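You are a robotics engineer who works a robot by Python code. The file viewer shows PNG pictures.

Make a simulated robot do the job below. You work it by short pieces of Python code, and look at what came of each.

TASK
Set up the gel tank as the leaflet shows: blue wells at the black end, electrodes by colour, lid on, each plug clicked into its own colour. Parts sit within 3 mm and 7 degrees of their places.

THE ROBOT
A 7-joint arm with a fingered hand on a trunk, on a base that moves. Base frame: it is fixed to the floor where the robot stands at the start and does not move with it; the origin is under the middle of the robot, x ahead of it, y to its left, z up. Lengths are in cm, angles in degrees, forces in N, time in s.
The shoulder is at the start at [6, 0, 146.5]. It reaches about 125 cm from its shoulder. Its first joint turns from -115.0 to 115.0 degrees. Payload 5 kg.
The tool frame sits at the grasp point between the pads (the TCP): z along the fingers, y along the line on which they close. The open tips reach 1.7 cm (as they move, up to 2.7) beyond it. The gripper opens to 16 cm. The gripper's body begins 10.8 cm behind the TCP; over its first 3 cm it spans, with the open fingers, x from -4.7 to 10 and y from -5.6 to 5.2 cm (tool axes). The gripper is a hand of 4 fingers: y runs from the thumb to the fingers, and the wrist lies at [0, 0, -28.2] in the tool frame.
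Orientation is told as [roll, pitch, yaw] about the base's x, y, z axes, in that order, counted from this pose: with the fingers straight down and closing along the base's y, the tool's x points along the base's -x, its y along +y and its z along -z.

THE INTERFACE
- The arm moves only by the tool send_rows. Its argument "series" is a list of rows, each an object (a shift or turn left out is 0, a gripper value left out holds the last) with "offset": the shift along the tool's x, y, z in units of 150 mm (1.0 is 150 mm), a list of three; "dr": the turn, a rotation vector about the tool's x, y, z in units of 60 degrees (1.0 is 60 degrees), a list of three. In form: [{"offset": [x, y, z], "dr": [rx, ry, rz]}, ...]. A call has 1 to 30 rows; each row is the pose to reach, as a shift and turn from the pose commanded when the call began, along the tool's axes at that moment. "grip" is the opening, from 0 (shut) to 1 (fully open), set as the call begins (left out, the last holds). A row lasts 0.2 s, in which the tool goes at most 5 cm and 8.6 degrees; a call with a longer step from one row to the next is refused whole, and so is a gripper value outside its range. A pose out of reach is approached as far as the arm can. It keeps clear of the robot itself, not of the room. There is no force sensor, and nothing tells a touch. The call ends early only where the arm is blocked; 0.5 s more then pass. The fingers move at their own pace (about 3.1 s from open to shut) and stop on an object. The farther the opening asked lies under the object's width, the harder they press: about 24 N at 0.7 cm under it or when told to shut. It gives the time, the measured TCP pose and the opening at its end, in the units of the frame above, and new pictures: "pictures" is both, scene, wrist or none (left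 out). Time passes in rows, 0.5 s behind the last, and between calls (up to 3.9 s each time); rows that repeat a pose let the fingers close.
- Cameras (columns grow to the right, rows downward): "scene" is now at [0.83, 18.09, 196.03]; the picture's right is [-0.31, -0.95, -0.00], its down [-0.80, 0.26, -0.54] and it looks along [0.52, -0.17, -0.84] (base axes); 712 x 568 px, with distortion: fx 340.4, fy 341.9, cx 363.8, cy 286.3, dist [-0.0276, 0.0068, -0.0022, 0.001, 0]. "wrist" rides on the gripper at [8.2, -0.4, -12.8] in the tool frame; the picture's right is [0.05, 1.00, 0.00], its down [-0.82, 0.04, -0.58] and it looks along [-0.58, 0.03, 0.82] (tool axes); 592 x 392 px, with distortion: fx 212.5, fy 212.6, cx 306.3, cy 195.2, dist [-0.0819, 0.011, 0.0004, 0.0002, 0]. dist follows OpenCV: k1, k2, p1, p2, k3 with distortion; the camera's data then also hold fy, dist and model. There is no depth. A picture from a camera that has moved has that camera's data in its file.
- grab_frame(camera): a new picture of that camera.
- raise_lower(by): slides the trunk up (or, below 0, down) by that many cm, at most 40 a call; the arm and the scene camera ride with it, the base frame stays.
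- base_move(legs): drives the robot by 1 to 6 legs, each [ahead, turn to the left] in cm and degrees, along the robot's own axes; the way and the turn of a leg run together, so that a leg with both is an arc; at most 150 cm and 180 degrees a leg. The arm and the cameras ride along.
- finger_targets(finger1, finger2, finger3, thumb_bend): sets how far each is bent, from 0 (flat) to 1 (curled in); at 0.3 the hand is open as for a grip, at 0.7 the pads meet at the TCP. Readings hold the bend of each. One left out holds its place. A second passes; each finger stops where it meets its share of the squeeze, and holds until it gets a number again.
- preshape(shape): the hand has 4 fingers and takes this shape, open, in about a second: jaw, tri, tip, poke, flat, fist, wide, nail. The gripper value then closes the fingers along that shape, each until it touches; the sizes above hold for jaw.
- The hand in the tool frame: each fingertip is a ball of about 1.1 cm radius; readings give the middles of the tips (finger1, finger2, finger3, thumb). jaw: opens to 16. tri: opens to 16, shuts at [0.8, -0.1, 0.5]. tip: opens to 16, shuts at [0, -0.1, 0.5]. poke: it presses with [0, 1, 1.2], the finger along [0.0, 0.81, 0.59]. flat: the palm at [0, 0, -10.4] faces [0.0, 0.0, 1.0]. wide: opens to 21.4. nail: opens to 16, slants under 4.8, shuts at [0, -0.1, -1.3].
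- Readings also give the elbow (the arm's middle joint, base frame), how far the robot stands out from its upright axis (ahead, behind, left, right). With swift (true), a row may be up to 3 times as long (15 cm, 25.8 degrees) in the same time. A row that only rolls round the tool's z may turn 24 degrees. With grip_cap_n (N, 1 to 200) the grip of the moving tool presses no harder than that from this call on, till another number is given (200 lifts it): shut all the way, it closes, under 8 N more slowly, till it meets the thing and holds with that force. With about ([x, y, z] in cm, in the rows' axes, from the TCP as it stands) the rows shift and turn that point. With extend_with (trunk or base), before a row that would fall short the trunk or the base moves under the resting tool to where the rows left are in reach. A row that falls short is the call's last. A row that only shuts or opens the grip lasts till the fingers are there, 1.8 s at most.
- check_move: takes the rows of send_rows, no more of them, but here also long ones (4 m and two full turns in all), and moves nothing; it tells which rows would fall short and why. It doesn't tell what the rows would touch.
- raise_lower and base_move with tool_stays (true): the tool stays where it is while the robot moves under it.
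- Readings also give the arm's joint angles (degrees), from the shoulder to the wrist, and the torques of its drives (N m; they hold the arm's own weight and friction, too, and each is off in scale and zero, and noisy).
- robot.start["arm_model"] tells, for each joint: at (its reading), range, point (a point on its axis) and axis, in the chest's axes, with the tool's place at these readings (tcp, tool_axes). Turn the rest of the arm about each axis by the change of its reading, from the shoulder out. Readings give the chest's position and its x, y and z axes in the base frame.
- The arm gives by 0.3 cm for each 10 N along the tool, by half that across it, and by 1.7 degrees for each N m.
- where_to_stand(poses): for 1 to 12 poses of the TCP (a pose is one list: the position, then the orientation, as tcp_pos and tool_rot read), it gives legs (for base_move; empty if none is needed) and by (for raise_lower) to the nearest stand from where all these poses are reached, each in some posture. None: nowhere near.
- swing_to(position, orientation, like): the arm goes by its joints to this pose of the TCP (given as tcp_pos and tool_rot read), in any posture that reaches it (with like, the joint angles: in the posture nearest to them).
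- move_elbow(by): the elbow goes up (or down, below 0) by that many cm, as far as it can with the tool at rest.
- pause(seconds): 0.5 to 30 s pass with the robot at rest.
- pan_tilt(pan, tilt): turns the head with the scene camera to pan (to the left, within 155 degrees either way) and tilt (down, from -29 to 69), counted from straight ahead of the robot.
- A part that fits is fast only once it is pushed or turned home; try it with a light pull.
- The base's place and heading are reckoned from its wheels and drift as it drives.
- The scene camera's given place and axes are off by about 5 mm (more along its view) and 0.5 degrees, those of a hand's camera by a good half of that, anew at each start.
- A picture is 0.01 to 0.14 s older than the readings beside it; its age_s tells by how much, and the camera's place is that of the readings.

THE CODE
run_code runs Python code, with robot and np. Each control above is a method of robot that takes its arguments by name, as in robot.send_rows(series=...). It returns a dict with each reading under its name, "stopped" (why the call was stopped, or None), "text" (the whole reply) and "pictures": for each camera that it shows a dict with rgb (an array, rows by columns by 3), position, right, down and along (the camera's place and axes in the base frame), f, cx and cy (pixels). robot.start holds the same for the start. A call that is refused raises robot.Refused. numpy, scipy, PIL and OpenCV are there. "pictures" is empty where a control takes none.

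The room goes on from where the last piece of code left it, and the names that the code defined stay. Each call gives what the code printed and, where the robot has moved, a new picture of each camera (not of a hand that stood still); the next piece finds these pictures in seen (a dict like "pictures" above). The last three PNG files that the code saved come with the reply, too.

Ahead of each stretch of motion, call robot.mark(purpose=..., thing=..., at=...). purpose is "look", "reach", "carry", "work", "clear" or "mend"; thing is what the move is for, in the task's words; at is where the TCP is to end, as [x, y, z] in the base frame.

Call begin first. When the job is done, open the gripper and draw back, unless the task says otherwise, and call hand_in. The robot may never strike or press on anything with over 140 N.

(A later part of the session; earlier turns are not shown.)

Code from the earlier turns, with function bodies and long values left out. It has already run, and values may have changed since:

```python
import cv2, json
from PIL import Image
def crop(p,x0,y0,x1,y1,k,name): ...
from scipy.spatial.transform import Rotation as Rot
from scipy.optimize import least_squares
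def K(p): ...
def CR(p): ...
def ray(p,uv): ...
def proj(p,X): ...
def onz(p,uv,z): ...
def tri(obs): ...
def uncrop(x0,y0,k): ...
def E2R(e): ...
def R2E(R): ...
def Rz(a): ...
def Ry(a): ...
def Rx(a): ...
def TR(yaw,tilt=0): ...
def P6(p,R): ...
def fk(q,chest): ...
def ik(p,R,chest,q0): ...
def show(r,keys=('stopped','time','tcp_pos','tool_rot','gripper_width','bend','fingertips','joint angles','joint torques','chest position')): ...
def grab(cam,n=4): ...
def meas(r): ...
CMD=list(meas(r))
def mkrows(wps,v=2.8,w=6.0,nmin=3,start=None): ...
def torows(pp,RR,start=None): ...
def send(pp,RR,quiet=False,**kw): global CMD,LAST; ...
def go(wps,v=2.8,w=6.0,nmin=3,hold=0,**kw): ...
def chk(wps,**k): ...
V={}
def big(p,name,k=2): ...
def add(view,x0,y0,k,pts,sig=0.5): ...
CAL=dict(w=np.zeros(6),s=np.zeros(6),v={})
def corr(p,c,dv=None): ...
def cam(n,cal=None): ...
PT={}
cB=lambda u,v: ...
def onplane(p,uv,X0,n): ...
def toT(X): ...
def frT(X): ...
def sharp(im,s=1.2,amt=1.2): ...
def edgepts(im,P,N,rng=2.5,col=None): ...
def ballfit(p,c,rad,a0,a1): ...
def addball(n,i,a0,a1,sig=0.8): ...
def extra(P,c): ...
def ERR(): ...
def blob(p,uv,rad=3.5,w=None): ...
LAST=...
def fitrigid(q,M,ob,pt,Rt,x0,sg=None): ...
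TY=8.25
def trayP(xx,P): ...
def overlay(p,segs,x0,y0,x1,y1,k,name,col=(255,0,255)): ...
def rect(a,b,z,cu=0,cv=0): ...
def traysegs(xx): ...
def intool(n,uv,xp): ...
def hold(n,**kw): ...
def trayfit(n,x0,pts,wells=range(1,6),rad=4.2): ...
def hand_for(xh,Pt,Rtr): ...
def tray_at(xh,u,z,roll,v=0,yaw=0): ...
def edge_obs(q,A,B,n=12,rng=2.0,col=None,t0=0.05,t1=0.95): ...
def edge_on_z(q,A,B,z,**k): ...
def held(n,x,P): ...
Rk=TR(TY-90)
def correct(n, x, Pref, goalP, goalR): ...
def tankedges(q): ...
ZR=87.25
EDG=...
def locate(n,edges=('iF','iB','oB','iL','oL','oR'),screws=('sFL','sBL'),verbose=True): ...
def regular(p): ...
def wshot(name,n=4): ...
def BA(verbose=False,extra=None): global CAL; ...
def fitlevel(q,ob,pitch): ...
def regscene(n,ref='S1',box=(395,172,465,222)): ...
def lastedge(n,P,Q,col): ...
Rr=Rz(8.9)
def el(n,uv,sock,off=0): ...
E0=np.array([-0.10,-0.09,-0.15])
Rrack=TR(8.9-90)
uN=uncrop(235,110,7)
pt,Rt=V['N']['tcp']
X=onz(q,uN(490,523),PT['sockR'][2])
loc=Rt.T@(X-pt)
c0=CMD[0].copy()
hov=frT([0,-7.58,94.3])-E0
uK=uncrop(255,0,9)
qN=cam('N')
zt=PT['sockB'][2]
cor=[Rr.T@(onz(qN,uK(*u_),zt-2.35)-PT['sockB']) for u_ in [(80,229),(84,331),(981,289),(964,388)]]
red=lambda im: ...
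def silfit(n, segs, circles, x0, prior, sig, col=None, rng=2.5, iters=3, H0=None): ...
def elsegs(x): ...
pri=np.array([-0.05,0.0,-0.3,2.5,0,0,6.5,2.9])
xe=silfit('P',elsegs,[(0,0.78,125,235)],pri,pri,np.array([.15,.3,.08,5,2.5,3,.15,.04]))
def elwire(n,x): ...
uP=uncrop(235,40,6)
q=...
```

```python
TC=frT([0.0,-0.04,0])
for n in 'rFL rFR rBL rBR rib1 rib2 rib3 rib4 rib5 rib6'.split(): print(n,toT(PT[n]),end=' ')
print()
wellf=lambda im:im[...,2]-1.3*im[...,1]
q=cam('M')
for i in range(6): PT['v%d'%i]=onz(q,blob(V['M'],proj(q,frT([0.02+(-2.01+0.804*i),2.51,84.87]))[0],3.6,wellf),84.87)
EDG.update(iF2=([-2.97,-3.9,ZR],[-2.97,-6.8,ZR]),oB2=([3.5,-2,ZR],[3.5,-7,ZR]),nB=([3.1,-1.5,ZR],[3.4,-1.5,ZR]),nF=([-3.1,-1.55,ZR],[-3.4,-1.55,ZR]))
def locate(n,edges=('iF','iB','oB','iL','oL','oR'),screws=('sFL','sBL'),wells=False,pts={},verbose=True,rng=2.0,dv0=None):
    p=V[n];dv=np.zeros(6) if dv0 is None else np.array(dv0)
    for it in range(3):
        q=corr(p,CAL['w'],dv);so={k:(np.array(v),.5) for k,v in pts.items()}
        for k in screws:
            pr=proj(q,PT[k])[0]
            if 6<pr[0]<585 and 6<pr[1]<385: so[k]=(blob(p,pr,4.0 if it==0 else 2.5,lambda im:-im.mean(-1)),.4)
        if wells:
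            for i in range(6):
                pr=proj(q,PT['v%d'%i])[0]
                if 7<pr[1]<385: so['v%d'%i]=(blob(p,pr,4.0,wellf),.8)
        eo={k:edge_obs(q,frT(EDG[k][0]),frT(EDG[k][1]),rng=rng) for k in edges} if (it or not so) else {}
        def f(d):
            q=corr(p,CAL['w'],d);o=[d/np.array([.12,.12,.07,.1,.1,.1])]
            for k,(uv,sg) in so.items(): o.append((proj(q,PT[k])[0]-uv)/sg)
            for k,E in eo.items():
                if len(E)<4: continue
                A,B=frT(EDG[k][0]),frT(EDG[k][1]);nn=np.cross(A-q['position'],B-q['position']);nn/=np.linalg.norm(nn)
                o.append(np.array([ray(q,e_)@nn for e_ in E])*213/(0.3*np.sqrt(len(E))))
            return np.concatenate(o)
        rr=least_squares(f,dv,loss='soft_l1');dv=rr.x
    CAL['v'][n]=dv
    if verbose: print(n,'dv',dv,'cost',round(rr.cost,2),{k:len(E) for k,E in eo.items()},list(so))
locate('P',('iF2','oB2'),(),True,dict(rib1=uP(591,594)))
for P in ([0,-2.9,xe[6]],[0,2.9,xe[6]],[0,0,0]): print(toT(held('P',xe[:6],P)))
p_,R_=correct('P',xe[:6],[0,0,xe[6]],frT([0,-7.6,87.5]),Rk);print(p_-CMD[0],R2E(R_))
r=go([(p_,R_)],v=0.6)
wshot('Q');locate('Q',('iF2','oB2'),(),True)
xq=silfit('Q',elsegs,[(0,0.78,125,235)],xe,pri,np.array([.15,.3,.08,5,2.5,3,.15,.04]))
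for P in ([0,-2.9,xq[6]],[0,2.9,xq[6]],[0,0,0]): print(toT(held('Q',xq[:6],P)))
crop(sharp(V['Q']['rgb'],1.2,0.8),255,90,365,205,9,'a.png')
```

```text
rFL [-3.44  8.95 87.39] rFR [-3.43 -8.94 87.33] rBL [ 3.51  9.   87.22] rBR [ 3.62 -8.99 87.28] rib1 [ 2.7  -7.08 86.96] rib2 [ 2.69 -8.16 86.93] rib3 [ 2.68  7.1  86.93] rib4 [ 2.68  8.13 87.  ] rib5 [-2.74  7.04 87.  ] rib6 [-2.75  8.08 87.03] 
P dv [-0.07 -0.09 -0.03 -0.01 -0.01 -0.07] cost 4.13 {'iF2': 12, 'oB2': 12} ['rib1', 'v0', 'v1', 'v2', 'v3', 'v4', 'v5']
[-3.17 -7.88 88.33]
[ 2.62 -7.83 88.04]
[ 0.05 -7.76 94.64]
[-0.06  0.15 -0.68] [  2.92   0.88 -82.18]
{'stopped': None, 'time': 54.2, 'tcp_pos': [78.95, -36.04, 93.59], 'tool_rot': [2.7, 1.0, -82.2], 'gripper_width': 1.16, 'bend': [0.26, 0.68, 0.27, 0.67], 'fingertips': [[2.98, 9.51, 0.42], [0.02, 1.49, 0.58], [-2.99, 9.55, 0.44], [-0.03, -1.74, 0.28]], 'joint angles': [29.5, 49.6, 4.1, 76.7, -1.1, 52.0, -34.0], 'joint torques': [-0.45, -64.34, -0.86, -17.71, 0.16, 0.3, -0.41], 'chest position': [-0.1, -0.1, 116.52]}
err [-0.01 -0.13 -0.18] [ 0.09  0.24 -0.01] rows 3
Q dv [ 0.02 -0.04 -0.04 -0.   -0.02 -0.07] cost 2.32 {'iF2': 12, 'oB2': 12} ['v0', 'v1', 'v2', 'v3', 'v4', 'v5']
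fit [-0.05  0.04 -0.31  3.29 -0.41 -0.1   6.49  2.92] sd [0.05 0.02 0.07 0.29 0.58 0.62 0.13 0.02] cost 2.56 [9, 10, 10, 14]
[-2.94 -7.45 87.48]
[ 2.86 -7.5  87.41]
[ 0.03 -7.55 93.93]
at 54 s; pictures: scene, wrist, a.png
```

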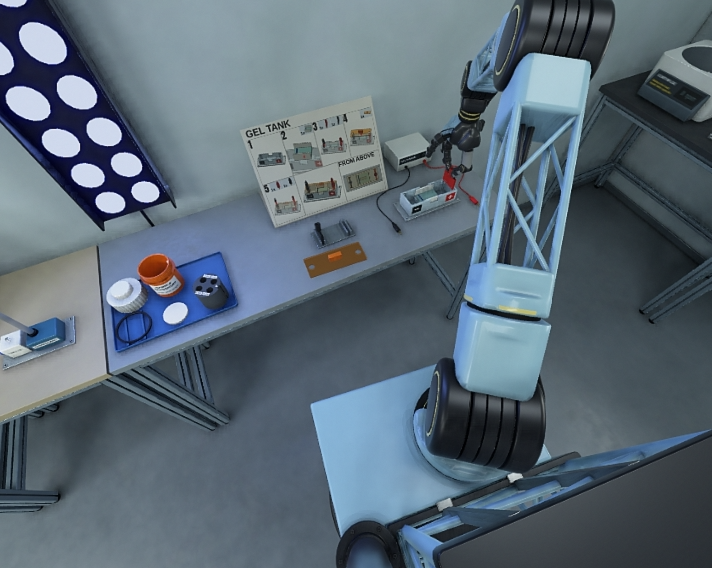

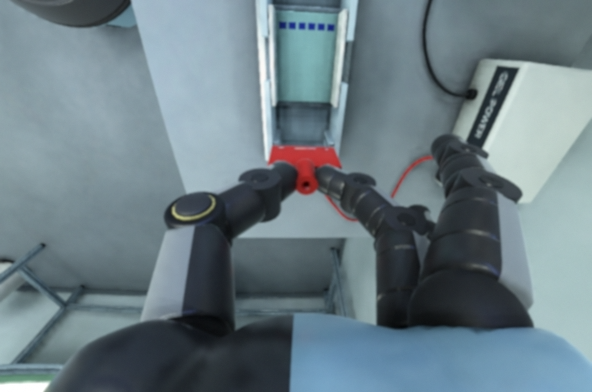

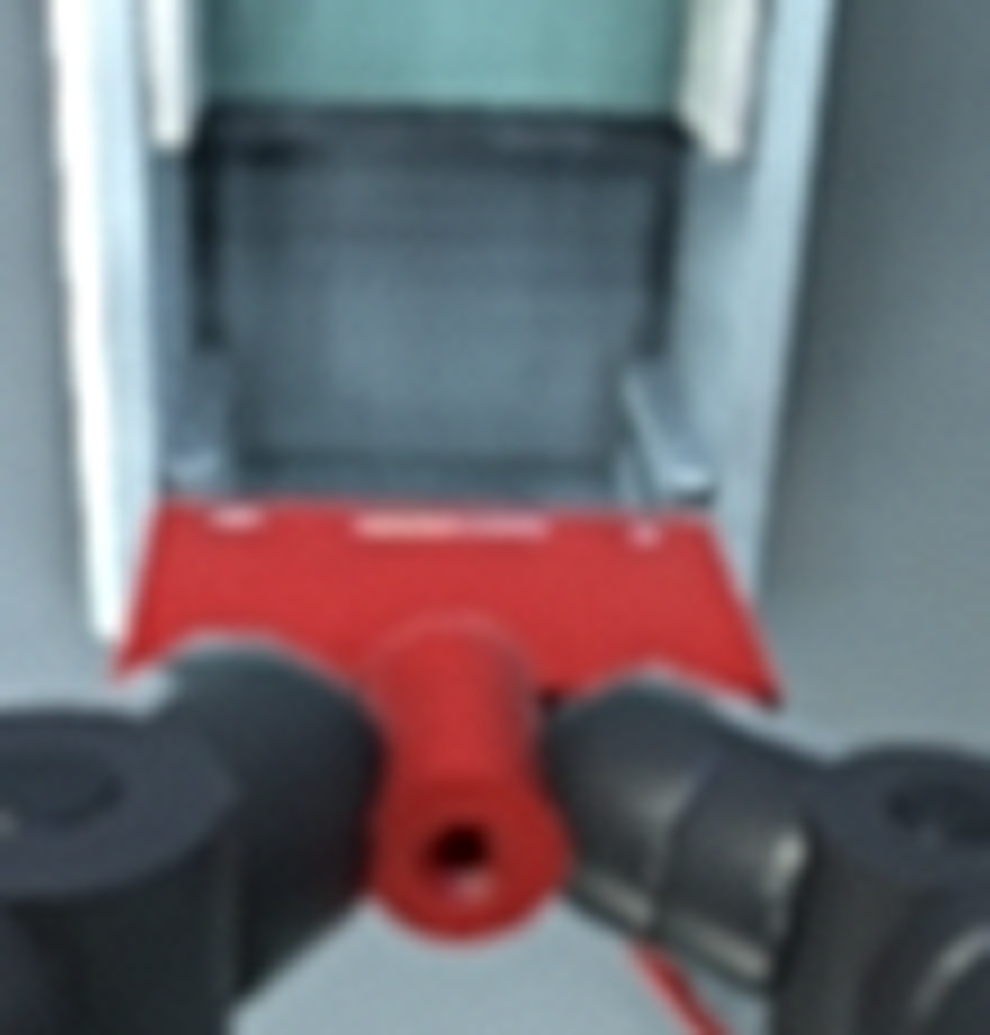

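```python
def tq(r=None): return np.array((r or LAST)['joint torques'])
def force(t0,t1,r=None):
    # rough external force on the tool from the change of drive torques (translation only)
    r=r or LAST;q=np.array(r['joint angles']);ch=np.array(r['chest position']);J=np.array([(fk(q+np.eye(7)[i]*0.1,ch)[0]-fk(q,ch)[0])/100/np.radians(0.1) for i in range(7)])
    w=1/np.array([1,1,1,1,.25,.2,.15]);return -np.linalg.lstsq(J*w[:,None],(t1-t0)*w,rcond=None)[0]
t0=tq();d=Rz(TY)@np.array([0.05,-0.11,0]);c0=CMD[0]+d
r=go([(c0+[0,0,-0.15],CMD[1]),(c0+[0,0,-1.1],CMD[1])],v=0.4);F=force(t0,tq());print('F',F)
if ERR()[2]<0.05 and F[2]<5:
    r=go([(c0+[0,0,-4.25],CMD[1])],v=0.7);print('F',force(t0,tq()))
wshot('R');locate('R',('iF2','oB2'),(),True)
crop(sharp(V['R']['rgb'],1.2,0.8),245,90,375,215,8,'a.png')
```

```text
{'stopped': None, 'time': 55.6, 'tcp_pos': [79.04, -36.07, 93.01], 'tool_rot': [3.1, 0.8, -82.3], 'gripper_width': 1.2, 'bend': [0.26, 0.68, 0.27, 0.67], 'fingertips': [[2.98, 9.51, 0.42], [0.02, 1.49, 0.58], [-2.99, 9.55, 0.44], [-0.04, -1.58, 0.29]], 'joint angles': [29.6, 50.1, 4.2, 76.8, -1.0, 51.2, -34.1], 'joint torques': [0.38, -53.03, -3.74, -11.0, -0.47, 1.11, -0.38], 'chest position': [-0.13, -0.05, 116.53]}
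err [ 0.01 -0.05  0.34] [-0.05 -0.18 -0.12] rows 5
F [ 3.13  0.83 13.35]
R dv [-0.03 -0.07 -0.05 -0.01 -0.01 -0.05] cost 1.86 {'iF2': 12, 'oB2': 12} ['v0', 'v1', 'v2', 'v3', 'v4', 'v5']
at 56 s; pictures: scene, wrist, a.png
```

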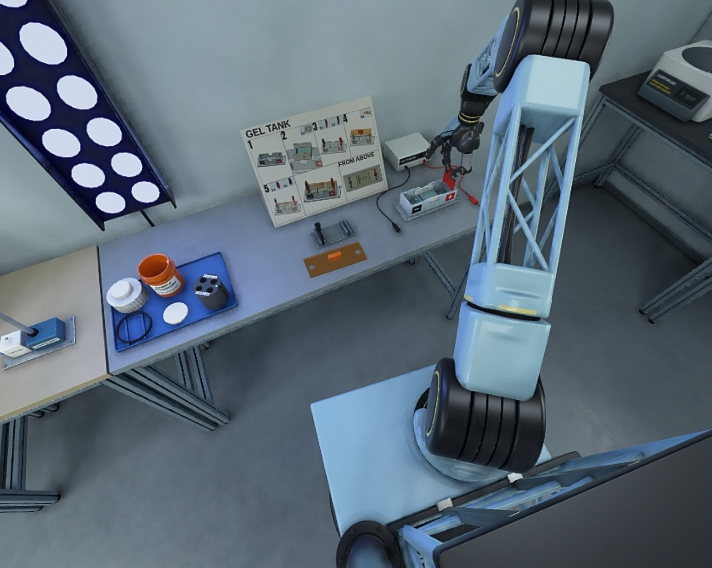

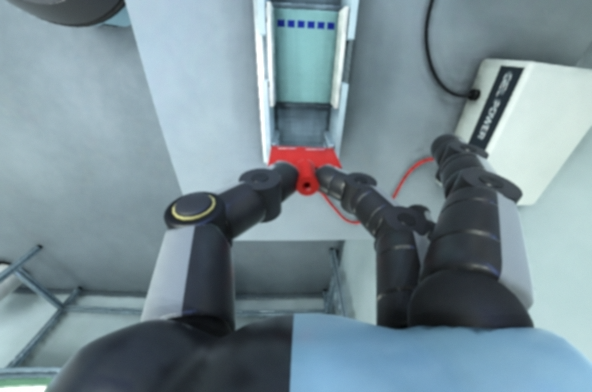

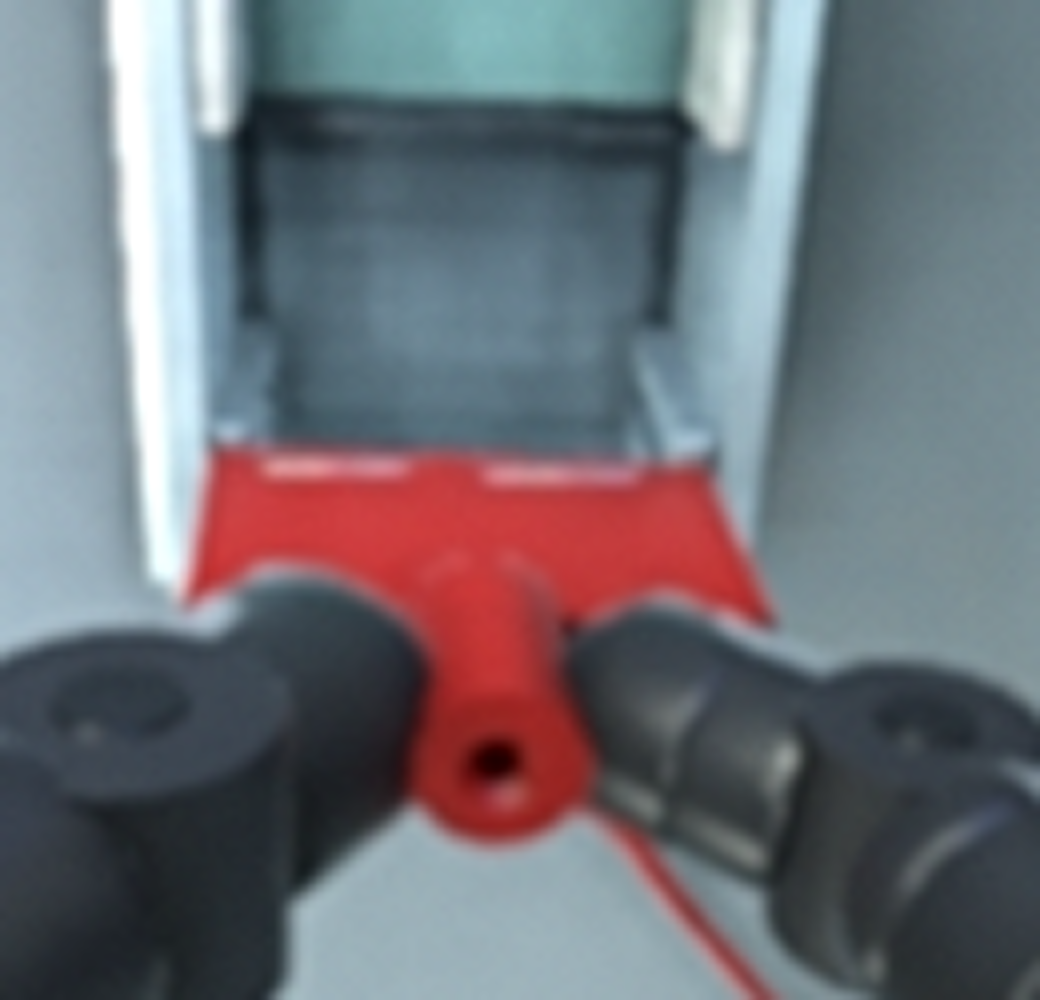

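```python
from scipy.ndimage import map_coordinates
def prof(n,u,vs,z):
    q=cam(n);uv=proj(q,frT([[u,v,z] for v in vs]));im=V[n]['rgb'].astype(float)
    return np.stack([map_coordinates(im[...,c],[uv[:,1],uv[:,0]],order=3) for c in range(3)],-1)
try:
    import matplotlib;matplotlib.use('Agg');import matplotlib.pyplot as plt;HASPLT=True
except Exception as ex: HASPLT=False;print(ex)
vs=np.arange(-8.8,-6.3,0.1)
print('v   ',np.round(vs,1))
for n in 'EFMPQR':
    if n in 'EF': locate(n,verbose=False)
    for u in (2.72,-2.72): print(n,u,np.round(prof(n,u,vs,86.97)[:,1]).astype(int))
vs2=np.arange(6.5,8.7,0.1);print('v   ',np.round(vs2,1))
for n in 'EFGIJKM':
    if n in 'JK': locate(n,edges=('iF','iB','oB','iL','oL'),verbose=False)
    for u in (2.72,-2.72): print(n,u,np.round(prof(n,u,vs2,86.97)[:,1]).astype(int))
xr=silfit('R',elsegs,[(0,0.78,125,235)],xq,pri+[0,0,-.1,0,0,0,0,0],np.array([.15,.3,.12,5,2.5,3,.15,.04]))
for P in ([0,-2.9,xr[6]],[0,2.9,xr[6]],[0,0,0]): print(toT(held('R',xr[:6],P)))
print(edge_on_z(cam('R'),[-2.4,-7.3,86.97],[2.4,-7.3,86.97],86.97,rng=3)[:,1])
```

```text
No module named 'matplotlib'
v    [-8.8 -8.7 -8.6 -8.5 -8.4 -8.3 -8.2 -8.1 -8.  -7.9 -7.8 -7.7 -7.6 -7.5 -7.4 -7.3 -7.2 -7.1 -7.  -6.9 -6.8 -6.7 -6.6 -6.5 -6.4 -6.3]
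E 2.72 [210 186 159 147 152 171 183 180 160 133 108  91  84  90 111 141 170 188 190 174 149 125 108 102 101 104]
E -2.72 [215 192 174 169 177 189 199 207 213 218 223 227 227 226 225 225 225 225 225 224 222 221 220 219 220 219]
F 2.72 [193 169 140 118 118 135 152 156 147 133 120 112 106 105 116 142 175 196 194 172 144 125 120 120 120 120]
F -2.72 [215 186 155 137 143 165 187 199 194 172 143 118 106 105 111 123 138 147 147 140 130 121 116 114 114 114]
M 2.72 [212 190 169 158 163 178 195 205 200 181 153 127 111 110 123 147 171 188 194 188 173 159 152 149 148 147]
M -2.72 [210 181 159 155 171 189 199 195 177 152 129 115 115 128 154 186 212 226 226 212 187 162 147 144 144 142]
P 2.72 [ 60  62  62  63  64  66  71  85 104 117 121 122 123 125 132 149 170 181 176 164 150 144 144 143 144 145]
P -2.72 [ 61  63  64  70  89 110 120 123 124 120 113 112 115 118 126 144 165 180 177 157 134 125 122 121 122 124]
Q 2.72 [ 57  59  60  61  62  63  63  64  64  65  64  66  71  86 103 111 116 141 174 182 170 161 156 155 155 158]
Q -2.72 [ 67  59  58  58  59  61  61  62  63  63  63  64  66  76  96 114 129 144 151 143 131 125 123 120 117 117]
R 2.72 [ 69  60  59  59  61  62  63  64  65  66  67  66  64  65  73  94 124 154 176 176 162 151 152 154 154 156]
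R -2.72 [ 82  69  63  62  63  63  65  66  66  67  67  67  66  67  69  80 104 139 166 164 146 136 133 132 132 133]
v    [6.5 6.6 6.7 6.8 6.9 7.  7.1 7.2 7.3 7.4 7.5 7.6 7.7 7.8 7.9 8.  8.1 8.2 8.3 8.4 8.5 8.6]
E 2.72 [152 147 143 136 155 194 200 182 141 118 115 114 113 115 128 178 213 190 137 127 181 223]
E -2.72 [119 118 123 159 206 222 211 170 132 116 113 118 122 134 176 213 217 171 134 167 222 242]
F 2.72 [135 128 116 107 130 174 196 202 155 114 105 100  99  98  99 150 200 176 112 119 174 214]
F -2.72 [104 104 105 133 187 217 212 173 130 102  92  91  97 103 136 200 224 165 116 168 224 240]
G 2.72 [176 177 177 170 170 216 225 204 181 165 162 160 156 152 152 184 229 215 154 163 196 237]
G -2.72 [121 114 112 135 185 222 219 182 123  91  88  96 105 111 153 203 215 184 111 121 217 251]
I 2.72 [146 133 119 114 148 200 218 211 154 106  99  97  96  96 108 159 198 180 113  84 158 220]
I -2.72 [ 85  80  83 109 163 193 190 174 132  80  69  65  68  73 116 178 199 159  87 141 216 233]
J 2.72 [136 124 116 116 154 194 200 182 129  98  96  97  93  92 106 161 204 185 113  99 167 211]
J -2.72 [ 85  82  83 107 166 197 198 178 122  74  71  66  65  68 113 173 194 162 101 145 205 222]
K 2.72 [139 125 114 115 162 205 206 181 121  95  94 100  95  85  96 154 187 167  92  68 160 212]
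K -2.72 [ 72  71  71 100 161 187 190 172 121  77  70  71  69  65  94 169 187 141  60 127 194 213]
M 2.72 [164 158 150 137 151 185 191 167 141 122 112 107 108 113 134 175 194 172 139 143 189 224]
M -2.72 [ 82  81  94 141 193 220 224 197 163 155 138  97  63  69 122 183 205 193 189 206 233 244]
fit [-0.06  0.12 -0.41  4.43 -0.35  0.53  6.45  2.91] sd [0.07 0.02 0.09 0.31 0.65 0.69 0.14 0.02] cost 4.79 [8, 10, 10, 14]
[-2.91 -7.47 87.01]
[ 2.88 -7.58 86.86]
[ 0.14 -7.58 93.38]
[-7.54 -7.25 -7.24 -7.24 -7.2  -7.18 -7.18 -7.58 -7.57 -7.55 -7.54 -7.29]
at 56 s; pictures: none, as the robot has not moved
```

```python
vs=np.arange(-7.8,-6.55,0.1);print('v',np.round(vs,1))
for n in 'QR':
    for u in (2.7,2.0,1.0,-1.0,-2.0,-2.7):
        P=np.mean([prof(n,u+du,vs,86.97) for du in(-.08,0,.08)],0);print(n,u,'R-G',np.round(P[:,0]-P[:,1]).astype(int),'G',np.round(P[:,1]).astype(int))
im=np.hstack([np.vstack([V[n]['rgb'][132:156,268:292],V[n]['rgb'][132:156,316:340]]) for n in 'PQR'])
Image.fromarray(cv2.resize(im,None,fx=16,fy=16,interpolation=cv2.INTER_CUBIC)).save('a.png')
S4=grab('scene',4);crop(S4,425,160,480,215,16,'b.png')
```

```text
v [-7.8 -7.7 -7.6 -7.5 -7.4 -7.3 -7.2 -7.1 -7.  -6.9 -6.8 -6.7 -6.6]
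Q 2.7 R-G [123 117 106  83  51  19  -5 -18 -25 -28 -30 -31 -31] G [ 65  67  72  87 104 112 118 141 172 181 170 161 157]
Q 2.0 R-G [125 118 105  84  54  22  -5 -18 -23 -23 -23 -22 -22] G [ 63  65  70  81  97 111 120 124 123 121 117 112 107]
Q 1.0 R-G [120 104  85  65  43  19  -3 -16 -20 -20 -21 -22 -23] G [ 69  89 113 120 110 101 100  99  95  92  94 103 111]
Q -1.0 R-G [131 125 116  99  72  38   6 -12 -19 -22 -22 -23 -23] G [ 62  67  72  78  86  92  95  97  96  94  94 101 107]
Q -2.0 R-G [125 111  92  71  49  24   0 -14 -19 -19 -19 -18 -18] G [ 63  77 102 115 105  92  87  85  80  74  75  78  80]
Q -2.7 R-G [128 123 114  94  62  26  -2 -16 -22 -24 -25 -25 -26] G [ 63  64  67  78  97 115 129 144 151 144 132 126 123]
R 2.7 R-G [124 120 114 103  84  54  21  -5 -20 -26 -29 -30 -30] G [ 67  66  64  66  74  96 125 155 176 176 163 152 153]
R 2.0 R-G [126 119 106  88  67  43  17  -6 -19 -23 -23 -23 -22] G [ 59  60  69  90 106 111 118 125 127 122 116 112 108]
R 1.0 R-G [131 120 102  80  60  41  18  -3 -17 -22 -23 -23 -23] G [ 64  68  88 117 129 116 104 102 104 102 101 103 108]
R -1.0 R-G [139 132 119  99  78  58  36  11  -8 -19 -22 -23 -24] G [ 63  65  73 100 121 118 100  92  95  98  99 102 107]
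R -2.0 R-G [139 131 114  92  73  60  43  18  -5 -16 -19 -19 -20] G [ 61  64  80 114 134 120  98  89  86  84  82  81  82]
R -2.7 R-G [132 129 126 120 109  87  52  15 -11 -23 -27 -28 -28] G [ 67  67  67  68  69  80 103 136 162 162 146 136 134]
at 56 s; pictures: a.png, b.png
```

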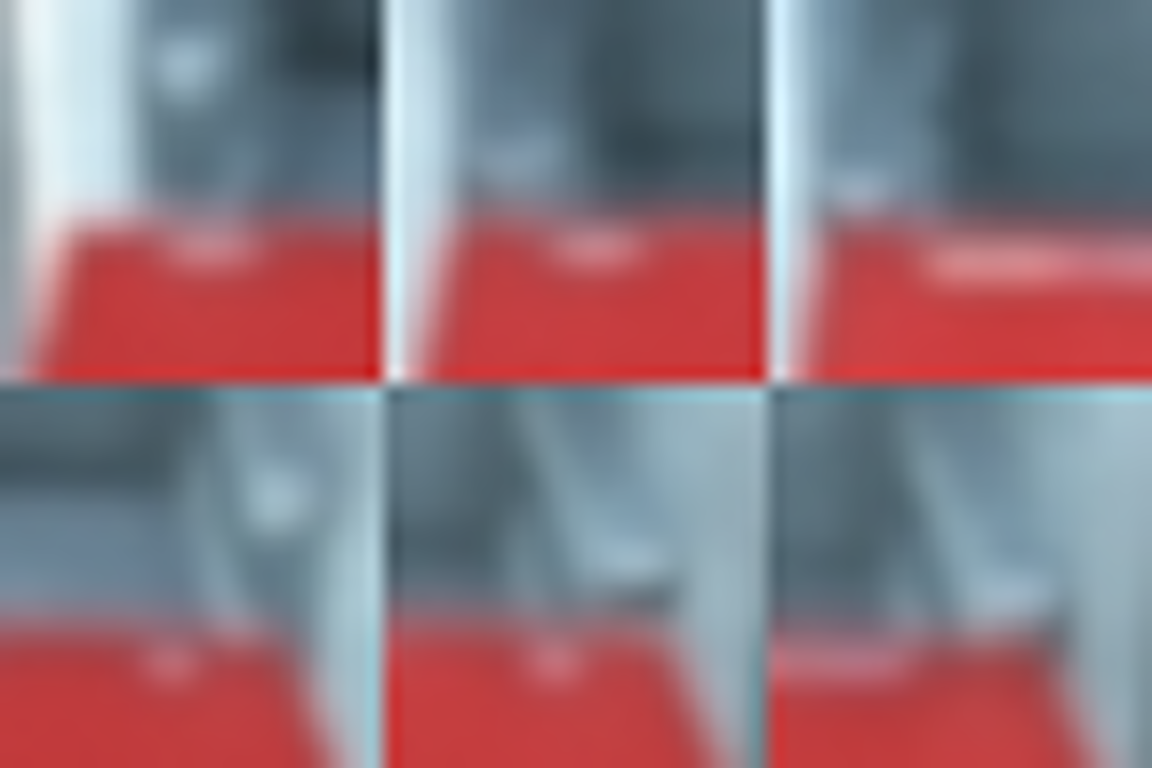

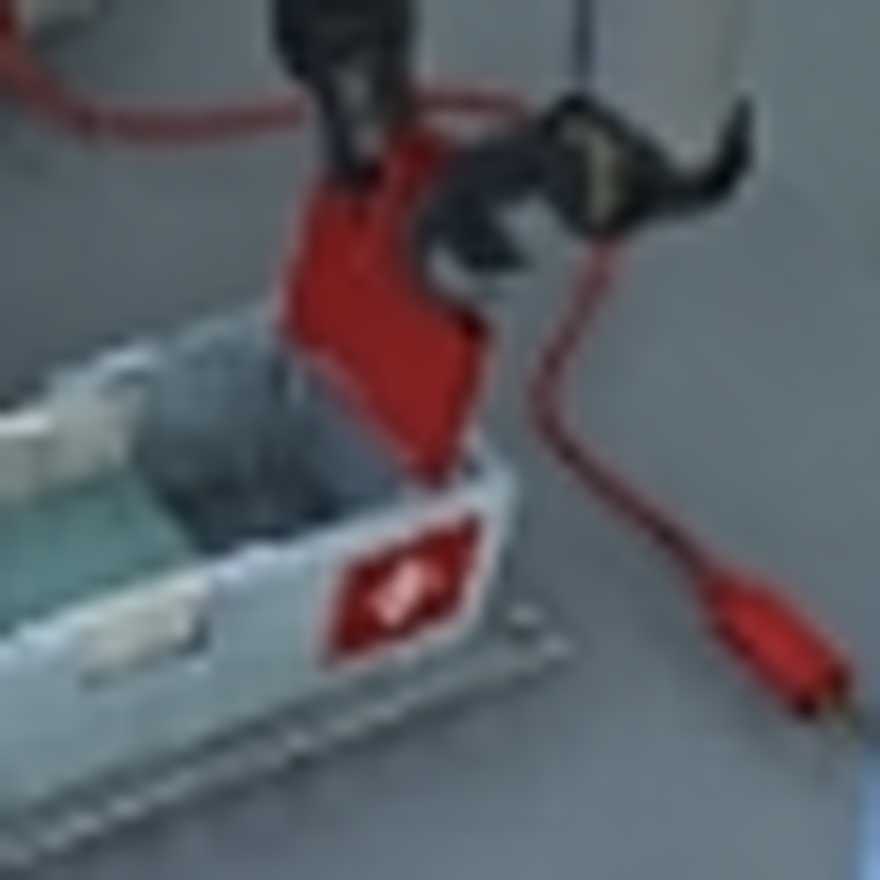

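```python
robot.mark(purpose='mend',thing='red electrode',at=[79.0,-36.0,92.6])
cb=CMD[0].copy();Rc=CMD[1].copy();dR=Rz(1.4)
bot=cb+Rc@(Rot.from_rotvec(np.radians(xq[3:6])).apply([0,0,xq[6]])+xq[:3])
cn=bot+dR@(cb-bot)+Rz(TY)@np.array([0,0.03,0]);Rn=dR@Rc
pp=np.array([cb+[0,0,.45],(cb+cn)/2+[0,0,.8],cn+[0,0,.8],cn+[0,0,.6],cn+[0,0,.3],cn+[0,0,.05]]);RR=np.array([Rc,Rz(.7)@Rc,Rn,Rn,Rn,Rn])
r=send(pp,RR);F=force(t0,tq());print('F',F)
wshot('R2');crop(sharp(V['R2']['rgb'],1.2,0.5),245,90,375,215,8,'a.png')
```

```text
{'stopped': None, 'time': 57.2, 'tcp_pos': [78.89, -36.02, 92.73], 'tool_rot': [2.9, 0.8, -81.1], 'gripper_width': 1.14, 'bend': [0.26, 0.68, 0.27, 0.67], 'fingertips': [[2.98, 9.51, 0.42], [0.02, 1.49, 0.58], [-3.01, 9.5, 0.46], [-0.05, -1.61, 0.29]], 'joint angles': [29.8, 50.3, 4.5, 76.9, -1.3, 51.1, -35.2], 'joint torques': [-1.78, -64.44, -0.82, -15.74, -0.08, 0.28, -0.35], 'chest position': [-0.08, -0.09, 116.52]}
err [-0.14 -0.03  0.01] [-0.08  0.01 -0.32] rows 6
F [ 0.11 -0.26  0.78]
at 57 s; pictures: scene, wrist, a.png
```

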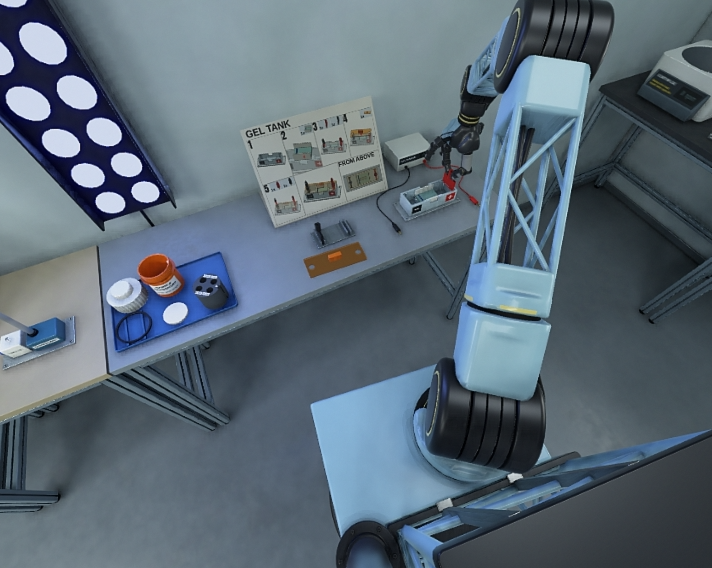

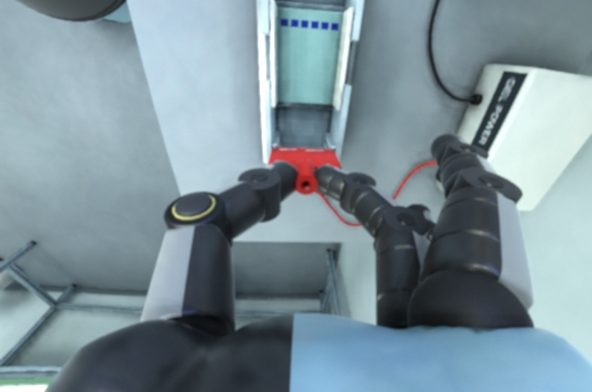

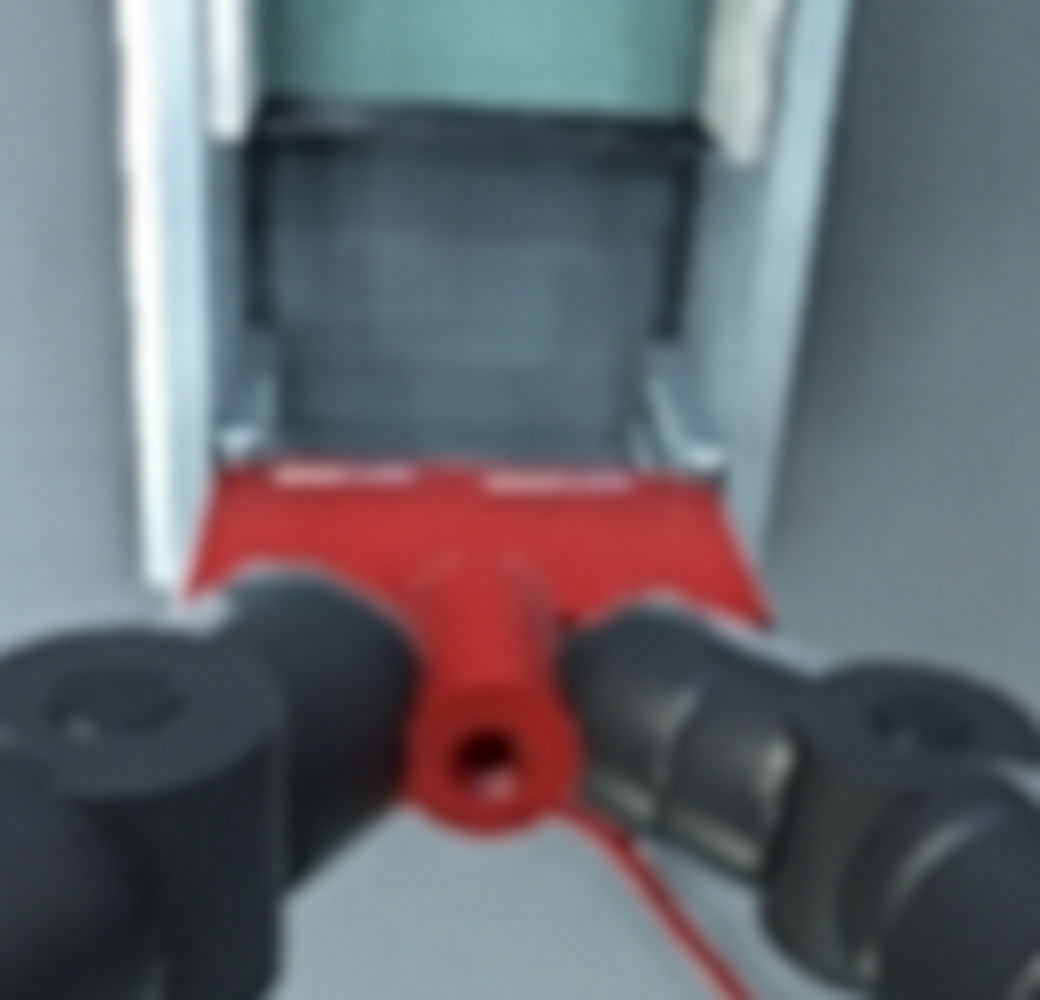

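```python
locate('R2',('iF2','oB2'),(),True)
x2=silfit('R2',elsegs,[(0,0.78,125,235)],xq+[0,0,0,0,-1.5,0,0,0],pri,np.array([.15,.3,.08,5,2.5,3,.1,.04]))
Bm=toT(held('R2',x2[:6],[0,0,x2[6]]));Tp=toT(held('R2',x2[:6],[0,0,0]));print(Bm,Tp,toT(held('R2',x2[:6],[0,2.9,x2[6]])))
robot.mark(purpose='carry',thing='red electrode',at=[float(v) for v in frT([0,-7.6,89.2])])
dv_=np.clip(Bm[1]-Tp[1],-0.2,0.2);du_=np.clip(0.02-(Tp[0]+Bm[0])/2,-0.1,0.1);print(du_,dv_)
c1=CMD[0]+Rz(TY)@np.array([du_,dv_,0])
r=go([(c1+[0,0,-0.8],CMD[1]),(c1+[0,0,-3.2],CMD[1])],v=0.6);print('F',force(t0,tq()))
wshot('R3');crop(sharp(V['R3']['rgb'],1.2,0.5),245,90,375,215,8,'a.png')
```

```text
R2 dv [ 0.01 -0.09 -0.03 -0.01 -0.01 -0.06] cost 1.81 {'iF2': 12, 'oB2': 12} ['v0', 'v1', 'v2', 'v3', 'v4', 'v5']
fit [-0.05  0.01 -0.3   2.91 -1.9   0.23  6.44  2.93] sd [0.05 0.02 0.07 0.33 0.52 0.65 0.12 0.02] cost 8.0 [9, 10, 10, 14]
[-0.01 -7.66 86.5 ] [-0.   -7.55 92.94] [ 2.89 -7.65 86.5 ]
0.024459350907521292 -0.11472987940889912
{'stopped': None, 'time': 59.0, 'tcp_pos': [78.96, -36.21, 89.58], 'tool_rot': [2.9, 0.8, -81.1], 'gripper_width': 1.14, 'bend': [0.26, 0.68, 0.27, 0.67], 'fingertips': [[2.98, 9.51, 0.42], [0.02, 1.49, 0.58], [-3.01, 9.5, 0.46], [-0.05, -1.61, 0.29]], 'joint angles': [29.8, 52.5, 4.4, 76.8, -1.4, 48.9, -35.3], 'joint torques': [-1.52, -62.57, -0.17, -16.6, 0.12, 0.36, -0.25], 'chest position': [-0.09, -0.09, 116.52]}
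err [-0.11 -0.11  0.06] [-0.08  0.01 -0.32] rows 8
F [-0.17 -0.72  2.2 ]
at 59 s; pictures: scene, wrist, a.png
```

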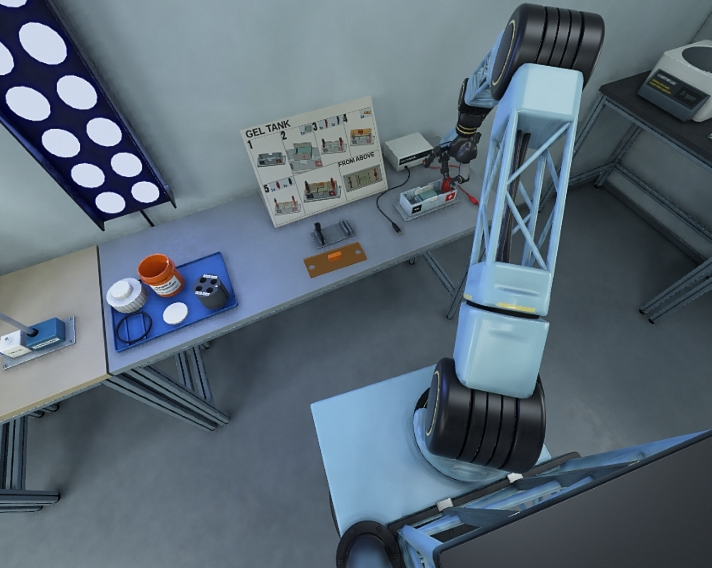

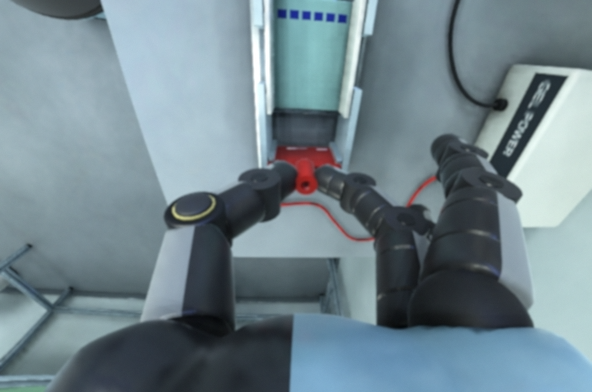

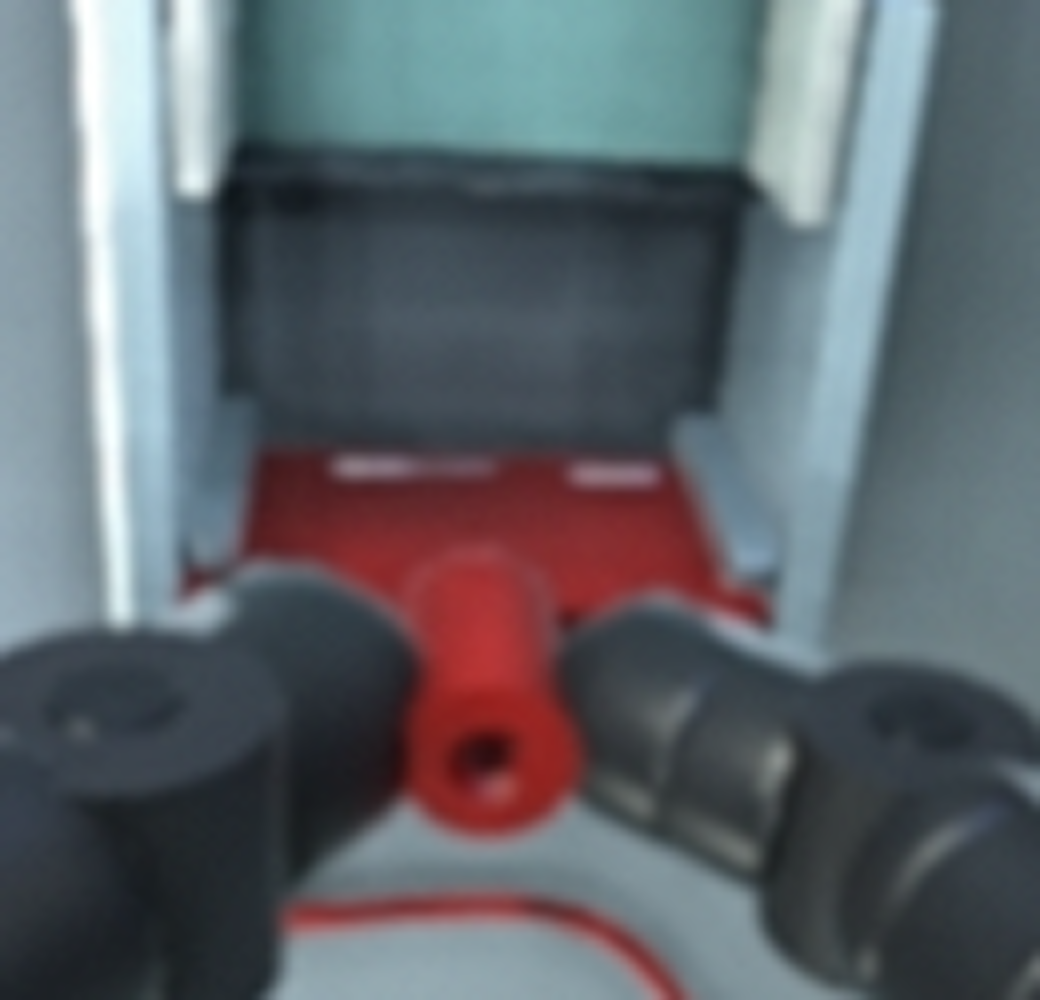

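```python
t1=tq()
r=go([(CMD[0]+[0,0,-0.6],CMD[1])],v=0.3);print('F',force(t1,tq()))
wshot('R4');locate('R4',('iF2','oB2'),(),True)
print(toT(held('R4',x2[:6],[0,0,0])))
```

```text
{'stopped': None, 'time': 60.2, 'tcp_pos': [78.95, -36.23, 89.18], 'tool_rot': [2.9, 0.8, -80.9], 'gripper_width': 1.14, 'bend': [0.26, 0.68, 0.27, 0.67], 'fingertips': [[2.98, 9.51, 0.42], [0.02, 1.49, 0.58], [-3.01, 9.5, 0.46], [-0.05, -1.61, 0.29]], 'joint angles': [29.8, 52.8, 4.4, 76.9, -1.4, 48.5, -35.3], 'joint torques': [-0.96, -57.28, -0.45, -13.49, -0.1, 0.35, -0.4], 'chest position': [-0.13, -0.06, 116.53]}
err [-0.12 -0.13  0.26] [-0.08  0.01 -0.12] rows 4
F [0.1  0.54 6.85]
R4 dv [ 0.04 -0.02 -0.06  0.   -0.02 -0.09] cost 2.72 {'iF2': 12, 'oB2': 12} ['v0', 'v1', 'v2', 'v3', 'v4', 'v5']
[ 0.08 -7.73 89.37]
at 60 s; pictures: scene, wrist
```

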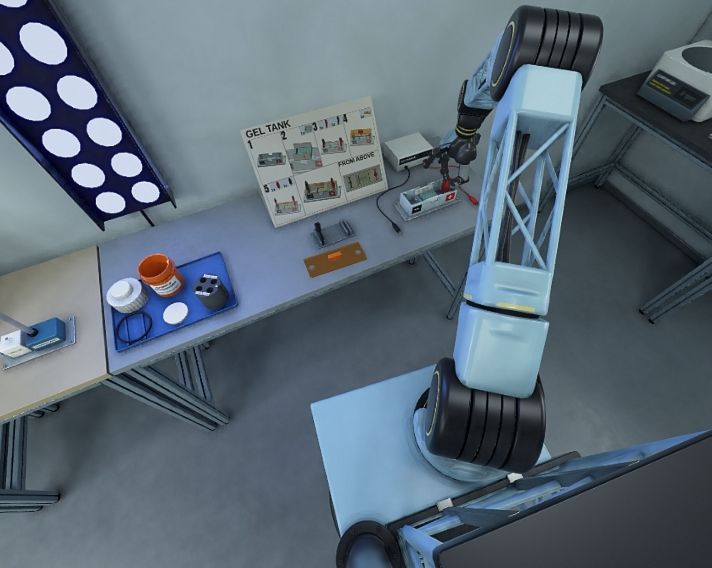

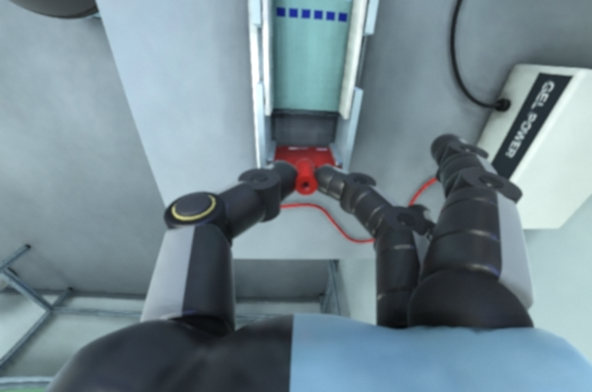

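```python
robot.mark(purpose='clear',thing='red electrode',at=[79.0,-35.5,93.0])
c0=CMD[0].copy();Rc=CMD[1].copy()
pp,RR=mkrows([(c0+[0,0,2.4],Rc),(c0+[-0.3,2.0,4.5],Rk)],v=1.6,start=(c0+[0,0,0.25],Rc))
r=send(np.vstack([[c0+[0,0,0.25]]*3,pp]),np.concatenate([[Rc]*3,RR]),grip=3.0/16)
wshot('T');crop(V['T'],235,60,400,230,6,'a.png')
postB=PT['sockB']+Rr@[0.04,-0.06,0];gB=postB+[0,0,-0.33]
robot.mark(purpose='reach',thing='black electrode',at=[float(v) for v in gB])
r=go([(gB+[1.0,-8,5]-E0,Rrack),(gB+[0,0,3]-E0,Rrack),(gB-E0,Rrack)],v=2.8)
wshot('U');crop(V['U'],235,110,400,260,7,'b.png')
```

```text
{'stopped': None, 'time': 62.1, 'tcp_pos': [78.8, -34.22, 93.2], 'tool_rot': [0.3, -0.1, -81.7], 'gripper_width': 3.19, 'bend': [0.02, 0.63, 0.01, 0.62], 'fingertips': [[2.97, 12.42, -1.45], [-0.02, 2.61, 0.64], [-3.02, 12.36, -1.33], [0.04, -2.82, 0.36]], 'joint angles': [26.9, 49.5, 2.8, 77.4, -2.5, 52.8, -31.8], 'joint torques': [-0.17, -61.29, -1.28, -18.71, -0.12, 0.47, -0.3], 'chest position': [-0.1, -0.07, 116.52]}
err [ 0.03 -0.12 -0.22] [-0.06 -0.31  0.05] rows 8
{'stopped': None, 'time': 66.7, 'tcp_pos': [73.06, 10.42, 88.89], 'tool_rot': [0.0, 0.0, -81.3], 'gripper_width': 3.19, 'bend': [0.02, 0.63, 0.01, 0.62], 'fingertips': [[3.04, 12.41, -1.49], [-0.02, 2.61, 0.64], [-3.02, 12.36, -1.33], [0.04, -2.82, 0.36]], 'joint angles': [-6.4, 41.7, 3.3, 100.9, -3.8, 37.5, 3.3], 'joint torques': [-2.75, -55.32, 0.25, -13.22, -0.11, 0.28, -0.22], 'chest position': [0.02, 0.01, 116.56]}
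err [-0.04 -0.14 -0.04] [ 0.   0.  -0.2] rows 21
at 67 s; pictures: scene, wrist, a.png, b.png
```

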